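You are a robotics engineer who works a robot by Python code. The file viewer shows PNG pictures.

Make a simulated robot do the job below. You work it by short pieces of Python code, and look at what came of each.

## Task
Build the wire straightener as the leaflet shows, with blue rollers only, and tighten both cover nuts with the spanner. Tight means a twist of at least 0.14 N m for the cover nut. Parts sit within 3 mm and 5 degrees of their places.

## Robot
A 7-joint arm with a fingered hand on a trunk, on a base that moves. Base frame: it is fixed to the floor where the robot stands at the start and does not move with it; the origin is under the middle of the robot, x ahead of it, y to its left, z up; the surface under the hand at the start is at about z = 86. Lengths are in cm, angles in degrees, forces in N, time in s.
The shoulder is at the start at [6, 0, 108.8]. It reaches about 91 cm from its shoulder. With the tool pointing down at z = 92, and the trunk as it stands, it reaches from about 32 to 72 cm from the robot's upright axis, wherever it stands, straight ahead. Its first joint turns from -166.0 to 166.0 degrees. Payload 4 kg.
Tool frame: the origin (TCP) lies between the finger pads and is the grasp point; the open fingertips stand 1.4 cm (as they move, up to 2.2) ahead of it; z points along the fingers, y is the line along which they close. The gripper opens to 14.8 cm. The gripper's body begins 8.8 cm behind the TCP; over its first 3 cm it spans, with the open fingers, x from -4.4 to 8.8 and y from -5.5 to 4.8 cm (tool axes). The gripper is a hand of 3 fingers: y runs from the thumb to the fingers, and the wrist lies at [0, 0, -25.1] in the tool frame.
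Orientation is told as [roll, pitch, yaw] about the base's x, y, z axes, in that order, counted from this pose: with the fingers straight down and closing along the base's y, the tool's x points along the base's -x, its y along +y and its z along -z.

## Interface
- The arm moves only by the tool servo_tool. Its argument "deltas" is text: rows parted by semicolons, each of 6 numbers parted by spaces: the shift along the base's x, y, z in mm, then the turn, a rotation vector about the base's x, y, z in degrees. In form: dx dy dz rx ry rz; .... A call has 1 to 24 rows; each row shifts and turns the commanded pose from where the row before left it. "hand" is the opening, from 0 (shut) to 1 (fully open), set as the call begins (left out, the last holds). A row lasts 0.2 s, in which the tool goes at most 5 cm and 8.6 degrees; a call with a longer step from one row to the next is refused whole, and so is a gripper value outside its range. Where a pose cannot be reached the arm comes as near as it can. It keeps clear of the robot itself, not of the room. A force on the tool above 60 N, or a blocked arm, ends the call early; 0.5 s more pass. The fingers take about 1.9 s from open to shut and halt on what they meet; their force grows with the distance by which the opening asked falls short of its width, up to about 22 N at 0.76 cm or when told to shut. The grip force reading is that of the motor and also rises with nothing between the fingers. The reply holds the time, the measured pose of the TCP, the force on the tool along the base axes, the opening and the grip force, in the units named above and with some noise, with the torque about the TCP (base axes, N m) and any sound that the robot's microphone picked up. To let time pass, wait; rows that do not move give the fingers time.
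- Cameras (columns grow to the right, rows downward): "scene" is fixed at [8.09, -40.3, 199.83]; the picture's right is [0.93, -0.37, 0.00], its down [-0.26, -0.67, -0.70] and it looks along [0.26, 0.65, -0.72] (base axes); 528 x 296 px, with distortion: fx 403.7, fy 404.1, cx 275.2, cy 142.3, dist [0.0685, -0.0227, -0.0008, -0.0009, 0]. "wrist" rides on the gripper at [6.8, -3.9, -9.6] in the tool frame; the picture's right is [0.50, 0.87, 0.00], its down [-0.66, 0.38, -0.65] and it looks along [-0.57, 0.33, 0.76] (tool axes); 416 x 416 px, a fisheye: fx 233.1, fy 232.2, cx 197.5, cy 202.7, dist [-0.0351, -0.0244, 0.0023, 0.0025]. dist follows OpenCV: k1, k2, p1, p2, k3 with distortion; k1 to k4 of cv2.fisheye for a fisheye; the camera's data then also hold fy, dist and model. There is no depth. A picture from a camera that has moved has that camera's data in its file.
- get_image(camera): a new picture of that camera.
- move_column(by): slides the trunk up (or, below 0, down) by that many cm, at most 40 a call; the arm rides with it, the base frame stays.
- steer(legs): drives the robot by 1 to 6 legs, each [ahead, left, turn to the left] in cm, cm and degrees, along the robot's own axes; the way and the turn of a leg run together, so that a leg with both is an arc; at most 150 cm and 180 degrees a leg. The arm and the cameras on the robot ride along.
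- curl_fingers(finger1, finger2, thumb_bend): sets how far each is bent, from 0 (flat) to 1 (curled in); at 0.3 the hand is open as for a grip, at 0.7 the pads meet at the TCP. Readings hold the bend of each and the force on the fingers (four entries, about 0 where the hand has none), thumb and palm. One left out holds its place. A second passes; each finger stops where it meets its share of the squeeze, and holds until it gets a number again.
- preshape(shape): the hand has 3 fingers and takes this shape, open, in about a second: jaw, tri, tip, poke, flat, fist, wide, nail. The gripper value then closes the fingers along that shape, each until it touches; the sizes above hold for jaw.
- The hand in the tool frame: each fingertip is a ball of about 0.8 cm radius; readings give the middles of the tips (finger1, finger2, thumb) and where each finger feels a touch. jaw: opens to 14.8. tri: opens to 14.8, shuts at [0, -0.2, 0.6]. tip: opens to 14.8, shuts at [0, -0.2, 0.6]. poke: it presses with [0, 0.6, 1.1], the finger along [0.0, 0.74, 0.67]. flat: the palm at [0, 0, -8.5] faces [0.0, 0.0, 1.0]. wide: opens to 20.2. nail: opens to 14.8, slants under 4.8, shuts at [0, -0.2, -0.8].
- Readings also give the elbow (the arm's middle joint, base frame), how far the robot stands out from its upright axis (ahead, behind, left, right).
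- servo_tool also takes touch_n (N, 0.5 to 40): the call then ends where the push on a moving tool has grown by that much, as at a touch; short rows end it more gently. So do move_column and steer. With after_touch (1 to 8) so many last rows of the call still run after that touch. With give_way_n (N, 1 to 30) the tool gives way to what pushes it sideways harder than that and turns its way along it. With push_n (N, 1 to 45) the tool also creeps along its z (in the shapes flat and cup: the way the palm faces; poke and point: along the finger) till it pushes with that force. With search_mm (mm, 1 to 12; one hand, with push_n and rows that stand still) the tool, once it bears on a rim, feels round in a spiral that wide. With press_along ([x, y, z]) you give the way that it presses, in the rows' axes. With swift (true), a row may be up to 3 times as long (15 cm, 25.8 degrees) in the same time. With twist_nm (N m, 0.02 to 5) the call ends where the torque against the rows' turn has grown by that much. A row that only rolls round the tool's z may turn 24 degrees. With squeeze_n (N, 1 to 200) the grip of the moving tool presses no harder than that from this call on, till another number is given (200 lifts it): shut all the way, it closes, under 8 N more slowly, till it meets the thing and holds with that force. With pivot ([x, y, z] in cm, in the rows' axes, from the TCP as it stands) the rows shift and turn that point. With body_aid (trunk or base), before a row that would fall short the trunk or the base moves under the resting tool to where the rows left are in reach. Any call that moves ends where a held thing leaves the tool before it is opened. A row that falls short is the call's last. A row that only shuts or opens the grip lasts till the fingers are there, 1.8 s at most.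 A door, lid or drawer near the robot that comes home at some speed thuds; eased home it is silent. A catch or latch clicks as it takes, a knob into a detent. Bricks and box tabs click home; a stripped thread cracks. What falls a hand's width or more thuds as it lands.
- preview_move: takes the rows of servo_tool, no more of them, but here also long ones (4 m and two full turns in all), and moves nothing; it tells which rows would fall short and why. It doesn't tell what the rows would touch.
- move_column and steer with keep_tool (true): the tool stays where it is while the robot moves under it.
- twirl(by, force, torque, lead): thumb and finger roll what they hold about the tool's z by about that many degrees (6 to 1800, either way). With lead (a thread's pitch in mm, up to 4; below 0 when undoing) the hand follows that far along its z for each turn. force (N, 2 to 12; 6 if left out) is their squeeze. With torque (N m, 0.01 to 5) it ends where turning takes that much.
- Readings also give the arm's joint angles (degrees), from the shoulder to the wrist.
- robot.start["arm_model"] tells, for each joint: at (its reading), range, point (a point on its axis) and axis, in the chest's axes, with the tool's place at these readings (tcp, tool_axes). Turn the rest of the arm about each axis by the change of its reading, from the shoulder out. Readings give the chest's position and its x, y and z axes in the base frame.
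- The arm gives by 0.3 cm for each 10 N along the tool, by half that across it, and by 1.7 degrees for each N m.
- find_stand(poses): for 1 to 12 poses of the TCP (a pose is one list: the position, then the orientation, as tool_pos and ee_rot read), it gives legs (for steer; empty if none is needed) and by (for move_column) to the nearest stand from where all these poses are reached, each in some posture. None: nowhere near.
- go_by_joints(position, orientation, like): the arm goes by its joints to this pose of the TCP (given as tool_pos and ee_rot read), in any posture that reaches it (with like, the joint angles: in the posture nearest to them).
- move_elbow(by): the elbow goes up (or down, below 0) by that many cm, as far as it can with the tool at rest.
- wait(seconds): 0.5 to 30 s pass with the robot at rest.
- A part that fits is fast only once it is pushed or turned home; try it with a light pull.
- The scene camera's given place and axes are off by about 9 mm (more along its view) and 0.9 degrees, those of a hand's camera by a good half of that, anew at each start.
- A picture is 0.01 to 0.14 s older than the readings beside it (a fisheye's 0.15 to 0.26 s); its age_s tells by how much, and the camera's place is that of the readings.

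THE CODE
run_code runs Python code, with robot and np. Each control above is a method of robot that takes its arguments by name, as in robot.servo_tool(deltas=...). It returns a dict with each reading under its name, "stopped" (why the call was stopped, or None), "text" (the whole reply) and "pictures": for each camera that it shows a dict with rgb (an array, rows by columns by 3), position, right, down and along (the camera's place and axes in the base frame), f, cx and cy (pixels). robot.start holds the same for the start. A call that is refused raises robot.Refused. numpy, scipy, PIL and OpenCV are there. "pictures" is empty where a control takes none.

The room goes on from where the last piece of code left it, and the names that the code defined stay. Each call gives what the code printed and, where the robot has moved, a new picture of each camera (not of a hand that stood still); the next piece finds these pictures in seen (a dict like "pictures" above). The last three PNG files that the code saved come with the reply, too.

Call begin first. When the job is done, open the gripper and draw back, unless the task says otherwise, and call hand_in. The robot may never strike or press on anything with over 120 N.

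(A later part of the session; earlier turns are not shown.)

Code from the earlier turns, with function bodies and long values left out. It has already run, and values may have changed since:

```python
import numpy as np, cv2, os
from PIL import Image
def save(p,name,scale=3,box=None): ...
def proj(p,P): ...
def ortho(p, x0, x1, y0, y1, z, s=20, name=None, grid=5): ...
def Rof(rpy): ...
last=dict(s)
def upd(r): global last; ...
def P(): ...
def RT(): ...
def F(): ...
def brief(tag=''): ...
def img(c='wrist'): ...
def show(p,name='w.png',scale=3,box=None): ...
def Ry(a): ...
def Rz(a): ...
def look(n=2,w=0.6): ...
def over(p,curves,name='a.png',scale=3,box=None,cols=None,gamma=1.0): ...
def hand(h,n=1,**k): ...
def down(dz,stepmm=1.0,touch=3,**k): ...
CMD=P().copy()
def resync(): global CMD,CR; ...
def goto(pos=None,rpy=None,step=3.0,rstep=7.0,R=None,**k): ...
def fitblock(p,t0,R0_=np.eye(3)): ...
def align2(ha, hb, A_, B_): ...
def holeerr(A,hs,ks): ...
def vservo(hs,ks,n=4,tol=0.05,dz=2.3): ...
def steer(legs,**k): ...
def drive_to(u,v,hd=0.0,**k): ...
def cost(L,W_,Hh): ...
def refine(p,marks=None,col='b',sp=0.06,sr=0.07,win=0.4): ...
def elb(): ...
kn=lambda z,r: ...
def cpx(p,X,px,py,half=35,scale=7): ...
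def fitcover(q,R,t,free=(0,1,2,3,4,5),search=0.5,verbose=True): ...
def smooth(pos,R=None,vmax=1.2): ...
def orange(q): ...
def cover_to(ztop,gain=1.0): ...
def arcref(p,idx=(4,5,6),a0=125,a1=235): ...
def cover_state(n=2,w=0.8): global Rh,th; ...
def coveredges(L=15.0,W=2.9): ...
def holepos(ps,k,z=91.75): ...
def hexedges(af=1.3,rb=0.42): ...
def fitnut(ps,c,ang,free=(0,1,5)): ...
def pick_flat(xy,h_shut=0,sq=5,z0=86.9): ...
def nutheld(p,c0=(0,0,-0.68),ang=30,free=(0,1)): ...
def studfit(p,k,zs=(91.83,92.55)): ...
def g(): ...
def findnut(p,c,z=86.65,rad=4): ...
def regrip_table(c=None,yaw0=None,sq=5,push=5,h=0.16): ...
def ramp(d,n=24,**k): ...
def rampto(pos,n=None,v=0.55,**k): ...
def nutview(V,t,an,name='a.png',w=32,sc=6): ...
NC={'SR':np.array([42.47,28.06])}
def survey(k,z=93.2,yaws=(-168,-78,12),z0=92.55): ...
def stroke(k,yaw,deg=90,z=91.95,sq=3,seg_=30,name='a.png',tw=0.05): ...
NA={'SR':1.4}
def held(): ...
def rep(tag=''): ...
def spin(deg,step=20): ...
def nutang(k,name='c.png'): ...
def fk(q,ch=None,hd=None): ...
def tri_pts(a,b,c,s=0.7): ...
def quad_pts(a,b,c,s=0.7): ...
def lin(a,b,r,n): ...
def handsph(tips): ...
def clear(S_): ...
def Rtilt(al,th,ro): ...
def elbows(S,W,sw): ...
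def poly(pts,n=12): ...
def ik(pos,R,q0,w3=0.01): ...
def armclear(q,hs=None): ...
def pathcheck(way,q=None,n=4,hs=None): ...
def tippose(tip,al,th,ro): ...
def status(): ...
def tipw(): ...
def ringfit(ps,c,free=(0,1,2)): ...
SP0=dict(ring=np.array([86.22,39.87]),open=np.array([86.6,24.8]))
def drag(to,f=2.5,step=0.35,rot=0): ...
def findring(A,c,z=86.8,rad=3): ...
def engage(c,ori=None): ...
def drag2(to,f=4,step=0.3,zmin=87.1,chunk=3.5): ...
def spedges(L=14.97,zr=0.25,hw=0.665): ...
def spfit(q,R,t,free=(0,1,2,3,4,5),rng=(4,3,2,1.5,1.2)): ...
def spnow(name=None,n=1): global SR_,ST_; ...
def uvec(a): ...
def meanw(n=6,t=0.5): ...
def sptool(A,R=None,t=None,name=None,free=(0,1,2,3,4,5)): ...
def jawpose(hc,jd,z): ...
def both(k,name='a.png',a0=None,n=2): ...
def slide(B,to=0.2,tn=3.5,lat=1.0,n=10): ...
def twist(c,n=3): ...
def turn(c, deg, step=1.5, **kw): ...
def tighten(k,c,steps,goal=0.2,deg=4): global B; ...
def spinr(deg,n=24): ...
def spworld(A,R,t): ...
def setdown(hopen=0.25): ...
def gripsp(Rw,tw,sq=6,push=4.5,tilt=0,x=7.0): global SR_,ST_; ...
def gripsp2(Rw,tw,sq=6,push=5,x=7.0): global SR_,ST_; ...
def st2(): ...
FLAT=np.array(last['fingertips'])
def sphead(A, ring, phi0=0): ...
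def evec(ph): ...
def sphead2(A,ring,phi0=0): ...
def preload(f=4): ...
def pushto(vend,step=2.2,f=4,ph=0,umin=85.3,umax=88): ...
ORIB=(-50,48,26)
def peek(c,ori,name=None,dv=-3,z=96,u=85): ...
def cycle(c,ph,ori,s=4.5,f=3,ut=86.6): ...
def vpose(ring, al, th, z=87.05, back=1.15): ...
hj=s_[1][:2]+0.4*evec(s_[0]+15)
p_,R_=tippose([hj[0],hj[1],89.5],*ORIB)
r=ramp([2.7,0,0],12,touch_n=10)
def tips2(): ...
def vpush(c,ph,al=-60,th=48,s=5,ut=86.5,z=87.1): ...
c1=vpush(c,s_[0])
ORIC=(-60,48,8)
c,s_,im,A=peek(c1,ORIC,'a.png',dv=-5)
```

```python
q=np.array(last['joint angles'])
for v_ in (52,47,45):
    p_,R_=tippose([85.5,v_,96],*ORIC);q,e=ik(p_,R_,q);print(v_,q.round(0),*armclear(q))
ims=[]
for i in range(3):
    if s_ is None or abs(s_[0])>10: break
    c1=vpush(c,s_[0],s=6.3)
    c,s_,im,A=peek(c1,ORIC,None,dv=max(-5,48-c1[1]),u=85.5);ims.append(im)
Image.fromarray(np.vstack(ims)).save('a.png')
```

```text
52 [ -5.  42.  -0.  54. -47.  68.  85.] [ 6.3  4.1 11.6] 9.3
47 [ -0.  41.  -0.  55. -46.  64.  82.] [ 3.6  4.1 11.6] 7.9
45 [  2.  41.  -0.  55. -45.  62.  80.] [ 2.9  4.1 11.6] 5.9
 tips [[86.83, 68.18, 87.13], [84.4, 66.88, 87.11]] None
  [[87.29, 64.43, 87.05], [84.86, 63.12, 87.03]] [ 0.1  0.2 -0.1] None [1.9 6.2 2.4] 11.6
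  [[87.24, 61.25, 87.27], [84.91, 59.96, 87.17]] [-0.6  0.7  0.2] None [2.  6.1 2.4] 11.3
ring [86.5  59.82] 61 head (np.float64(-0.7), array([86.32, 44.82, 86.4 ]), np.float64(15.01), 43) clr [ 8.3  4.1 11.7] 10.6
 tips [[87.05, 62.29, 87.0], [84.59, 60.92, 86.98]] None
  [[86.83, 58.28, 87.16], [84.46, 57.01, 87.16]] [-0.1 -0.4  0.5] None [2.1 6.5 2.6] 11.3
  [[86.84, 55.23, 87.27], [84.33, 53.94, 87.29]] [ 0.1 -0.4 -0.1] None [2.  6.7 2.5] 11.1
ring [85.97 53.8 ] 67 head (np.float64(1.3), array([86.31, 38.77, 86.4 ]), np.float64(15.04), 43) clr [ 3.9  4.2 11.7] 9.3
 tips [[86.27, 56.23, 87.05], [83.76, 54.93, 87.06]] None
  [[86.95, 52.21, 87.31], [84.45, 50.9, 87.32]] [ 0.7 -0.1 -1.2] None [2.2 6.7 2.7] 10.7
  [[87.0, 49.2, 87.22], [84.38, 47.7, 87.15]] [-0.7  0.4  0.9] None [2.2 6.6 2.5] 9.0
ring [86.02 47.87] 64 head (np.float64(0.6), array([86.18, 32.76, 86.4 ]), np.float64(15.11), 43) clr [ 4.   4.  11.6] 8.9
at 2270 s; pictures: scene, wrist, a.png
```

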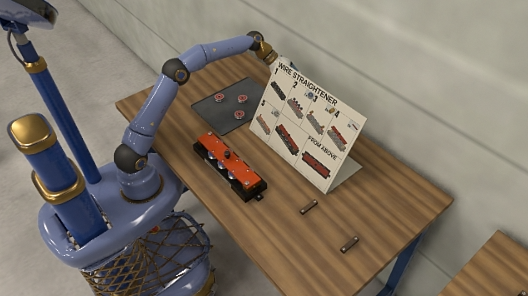

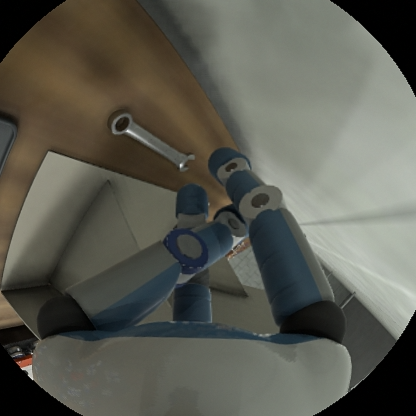

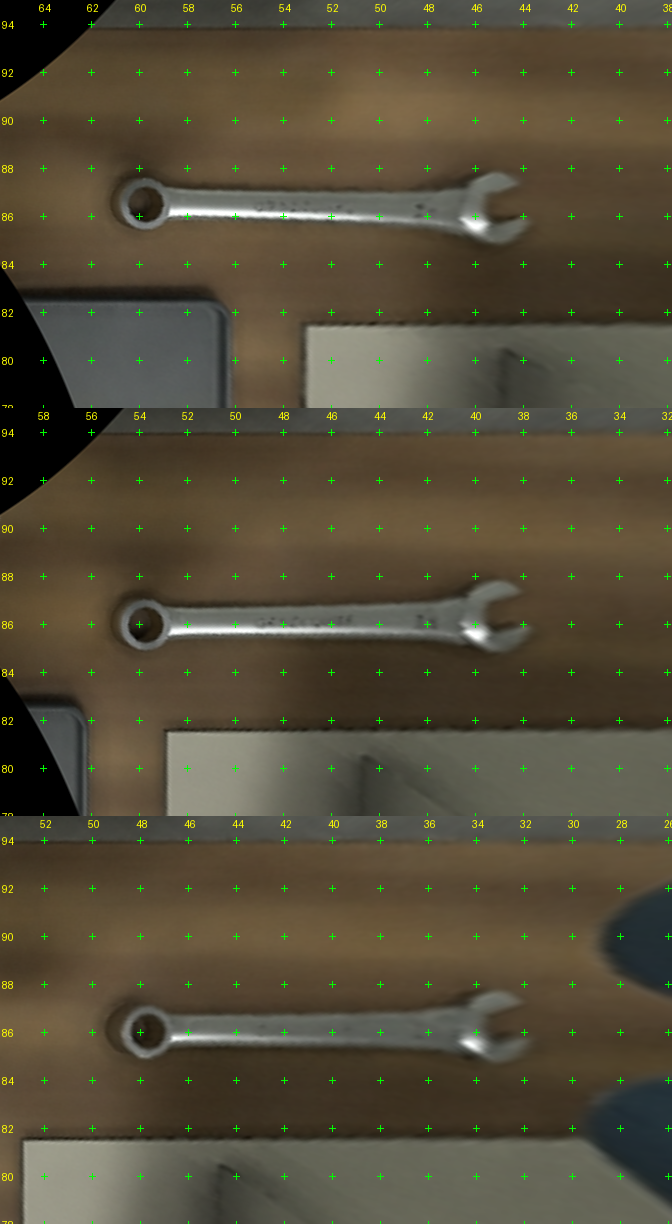

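```python
c1=vpush(c,s_[0],al=-66,th=50,s=7.6,ut=86.4);status()
ramp([0,4,1.5],6)
c,s_,im,A=peek(c1,(-64,49,8),'a.png',dv=48-c1[1],u=85.5,z=96);print('first place',SP0)
```

```text
tips [[86.61, 50.09, 86.85], [84.03, 48.91, 86.79]] None
  [[86.87, 45.91, 87.13], [84.28, 44.73, 87.09]] [ 0.4 -0.1  0.6] None [2.2 5.6 2.2] 7.6
  [[86.87, 42.08, 87.16], [84.29, 40.9, 87.12]] [0.7 0.5 1.2] None [1.3 5.6 2.2] 4.0
tip [84.09 41.25 89.57] F [1.2 0.9 0. ] q [-10.0, 45.6, -26.3, 64.5, -31.7, 50.7, 69.7] clear [2.  5.8 4.6] 4.1 chest [13.34 64.94 90.37] None
ring [85.9 40.6] 41 head None clr [ 4.6  3.  11.5] 9.2
first place {'ring': array([86.22, 39.87]), 'open': array([86.6, 24.8])}
at 2285 s; pictures: scene, wrist, a.png
```

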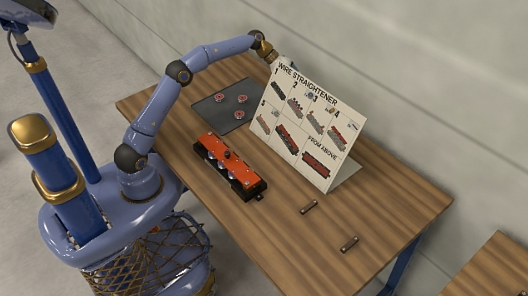

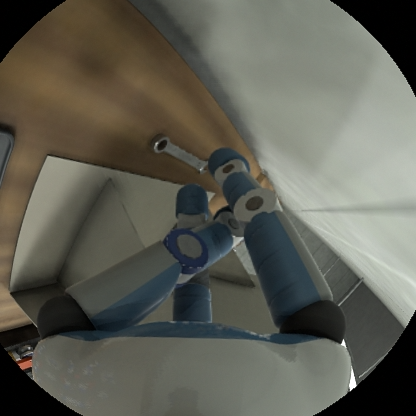

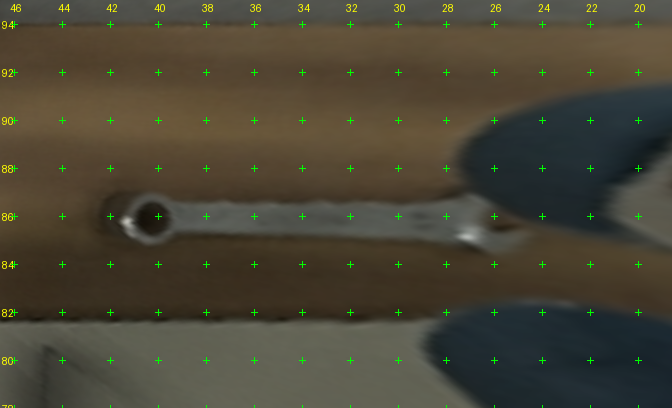

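```python
way=[tippose([84,60,96],-58,48,8),tippose([76,68,99],-55,35,0),(np.array([58,70,104.]),Rof([0,0,-120]))]
pathcheck(way,n=2)
for p_,R_ in way: r=goto(p_,R=R_,step=1.5,rstep=5);status()
upd(robot.preshape(shape='jaw'));resync();hand(1.0,2)
drive_to(1,62,0)
upd(robot.move_column(by=12));resync()
drive_to(0.5,42,0);status();brief();print(elb())
```

```text
[85.5 56.1 96.5] [ -8.  42.  -0.  55. -48.  70.  88.] 0.0 [ 7.7  4.5 11.5] 9.7
[84.6 62.1 96.5] [-13.  40.   0.  58. -48.  71.  91.] 0.0 [11.   6.1 11.6] 10.9
-
[80.5 66.1 98.1] [-16.  33.   0.  63. -41.  74.  85.] 0.0 [12.6 10.6 13.5] 12.3
[76.4 70.1 99.7] [-19.  28.   0.  65. -34.  78.  79.] 0.0 [13.5 14.8 15.4] 13.3
-
[ 67.2  70.1 101.9] [-14.  14.   0.  76. -16.  82.  57.] 0.0 [14.7 23.5 16.9] 14.8
[ 58.  70. 104.] [-7.  6. -0. 81. -0. 93. 37.] 0.0 [16.5 30.4 18.1] 15.6
-
tip [84.02 59.73 96.14] F [-0.5 -0.2 -0.2] q [-25.1, 41.3, -24.1, 57.8, -31.1, 65.7, 84.4] clear [11.1  5.9 11.7] 11.6 chest [13.48 64.84 90.18] None
tip [76.19 68.04 98.89] F [-0.8  0.9 -1.1] q [-30.0, 29.1, -17.7, 64.8, -25.2, 75.8, 74.0] clear [13.3 14.6 15.2] 13.6 chest [13.49 64.85 90.18] None
tip [ 58.05  68.34 102.36] F [ 0.6 -0.1  0.2] q [-18.2, 5.7, -11.9, 81.0, 1.2, 93.4, 36.3] clear [16.3 30.3 17.9] 15.4 chest [13.48 64.84 90.18] None
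stand (array([ 0.27, 61.73]), 0.1, array([ 0.62, 61.69, 90.14])) None
stand (array([ 0.76, 41.54]), 0.1, array([  0.74,  41.63, 102.26])) None
tip [ 45.41  38.81 115.41] F [0.6 0.3 0. ] q [-18.3, 5.8, -12.0, 81.0, 1.2, 93.5, 36.3] clear [22.1 43.  30. ] 29.0 chest [  0.74  41.63 102.26] None
 t 2299.2 P [ 45.38  46.94 115.95] rpy [  -0.1    0.  -119.7] F [0.6 0.3 0. ] T [-0.   -0.01  0.01] gap 14.71 gf 0.1 stop None
[ 13.6  43.1 135.4]
at 2299 s; pictures: scene, wrist
```

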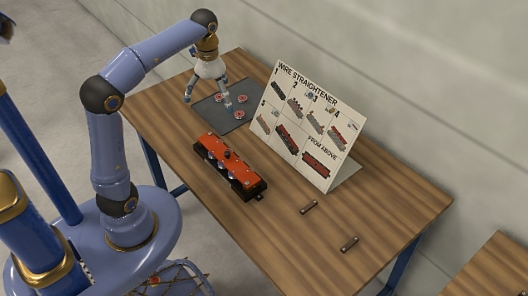

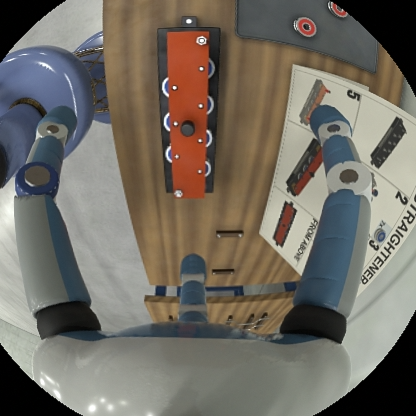

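```python
ims=[]
for k in ('SL','SR'):
    goto([NC[k][0]+2,NC[k][1],98],[0,0,-30],step=3);A=look(2)
    fs=[fitnut([A],np.r_[NC[k],92.46]+[dx,dy,0],a,free=(0,1,5)) for a in range(0,60,15) for dx,dy in ((0,0),(.15,0),(-.15,0),(0,.15),(0,-.15))];f=min(fs,key=lambda f:f[2]/f[3]**2)
    print(k,f[0].round(2),'flats',round(f[1]%60,1),'after tightening',round(NA[k],1))
    uv=proj(A,f[0]);ims.append(over(A,[x[0]@Rz(f[1]).T+f[0] for x in hexedges()[:6]],None,8,(int(uv[0]-22),int(uv[1]-22),int(uv[0]-22)+44,int(uv[1]-22)+44)))
Image.fromarray(np.hstack(ims)).save('a.png')
goto([49,41.5,106],[0,0,-30],step=3);A=look(3);ortho(A,34,56,20,63,91.3,28,'b.png',0)
goto([38,41.5,99],R=Ry(-20)@Rof([0,0,-30]),step=2,rstep=4);A=look(3);show(A,'c.png',3);status()
```

```text
SL [46.29 55.12 92.46] flats 51.4 after tightening 53.6
SR [42.45 28.05 92.46] flats 29.3 after tightening 30.0
tip [ 45.89  41.62 101.13] F [ 0.7 -0.4 -0.6] q [-6.2, -18.5, -5.2, 138.2, -3.1, 40.4, -56.9] clear [ 6.9 53.2 13.5] 26.8 chest [  0.78  41.57 102.29] None
at 2310 s; pictures: scene, wrist, a.png, b.png, c.png
```

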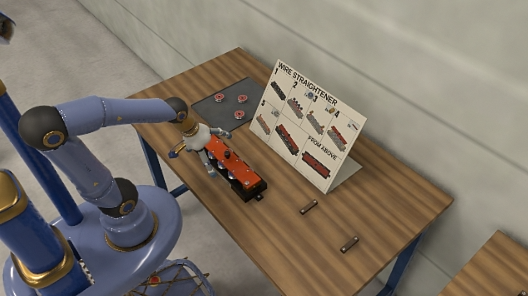

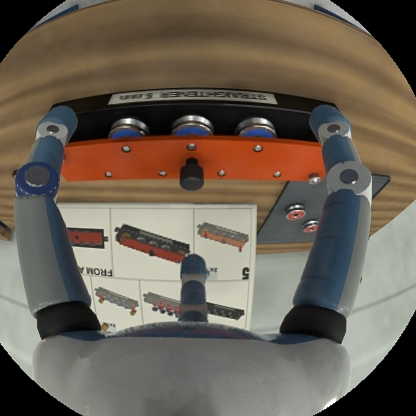

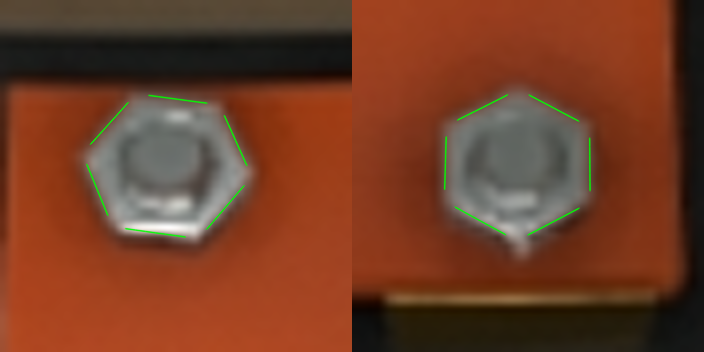

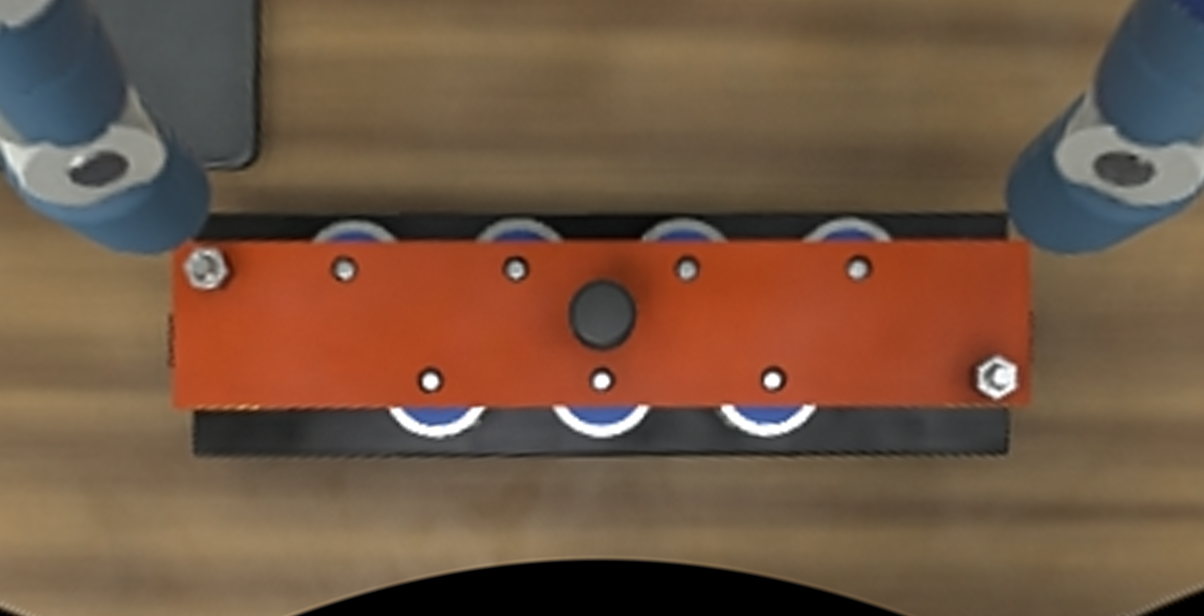

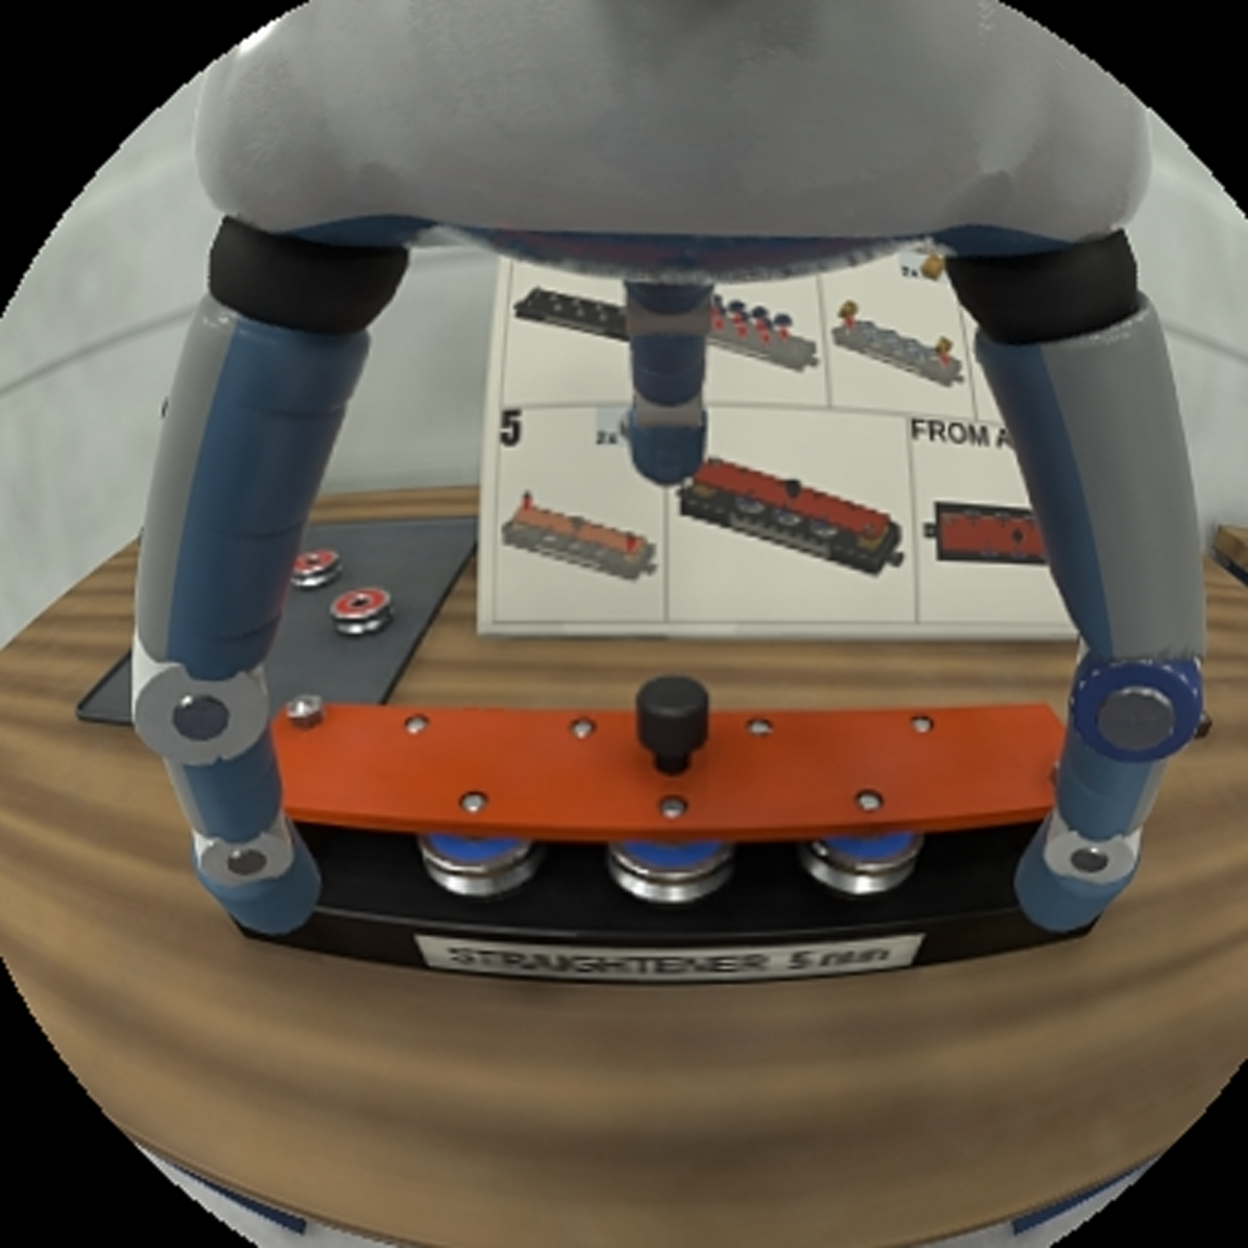

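```python
goto([44,42,114],[0,0,-30],step=3);drive_to(-16,42,0);hand(1.0,2);brief()
S=img('scene');save(S['rgb'][30:280,100:470].copy(),'a.png',4)
```

```text
stand (array([-16.31,  41.9 ]), 0.3, array([-16.11,  42.01, 102.27])) None
 t 2314.1 P [ 27.24  42.44 113.93] rpy [ -0.2   0.  -30. ] F [-1.1  0.7 -0.4] T [ 0.01 -0.01  0.02] gap 14.71 gf 0.0 stop None
at 2314 s; pictures: scene, wrist, a.png
```

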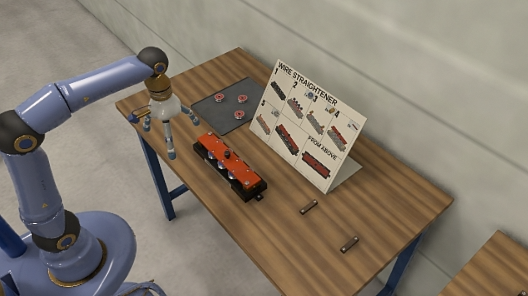

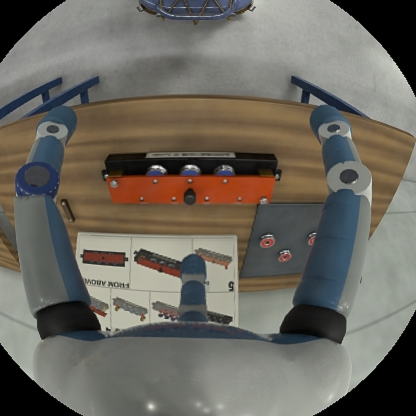

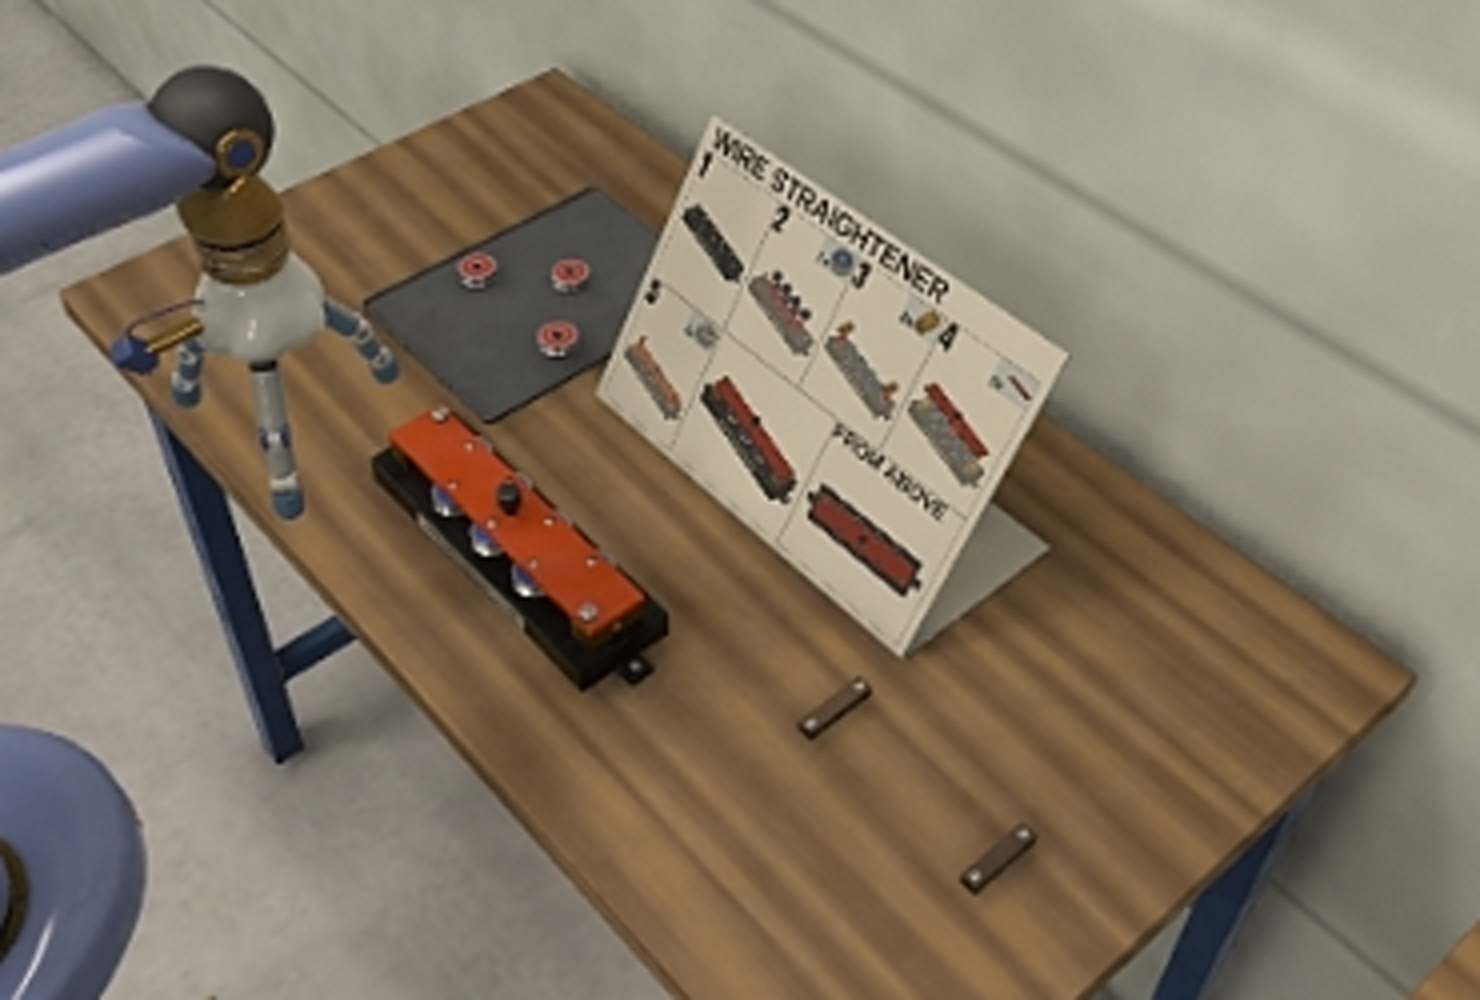

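Request:
hand_in()

```text
Handed in.
```

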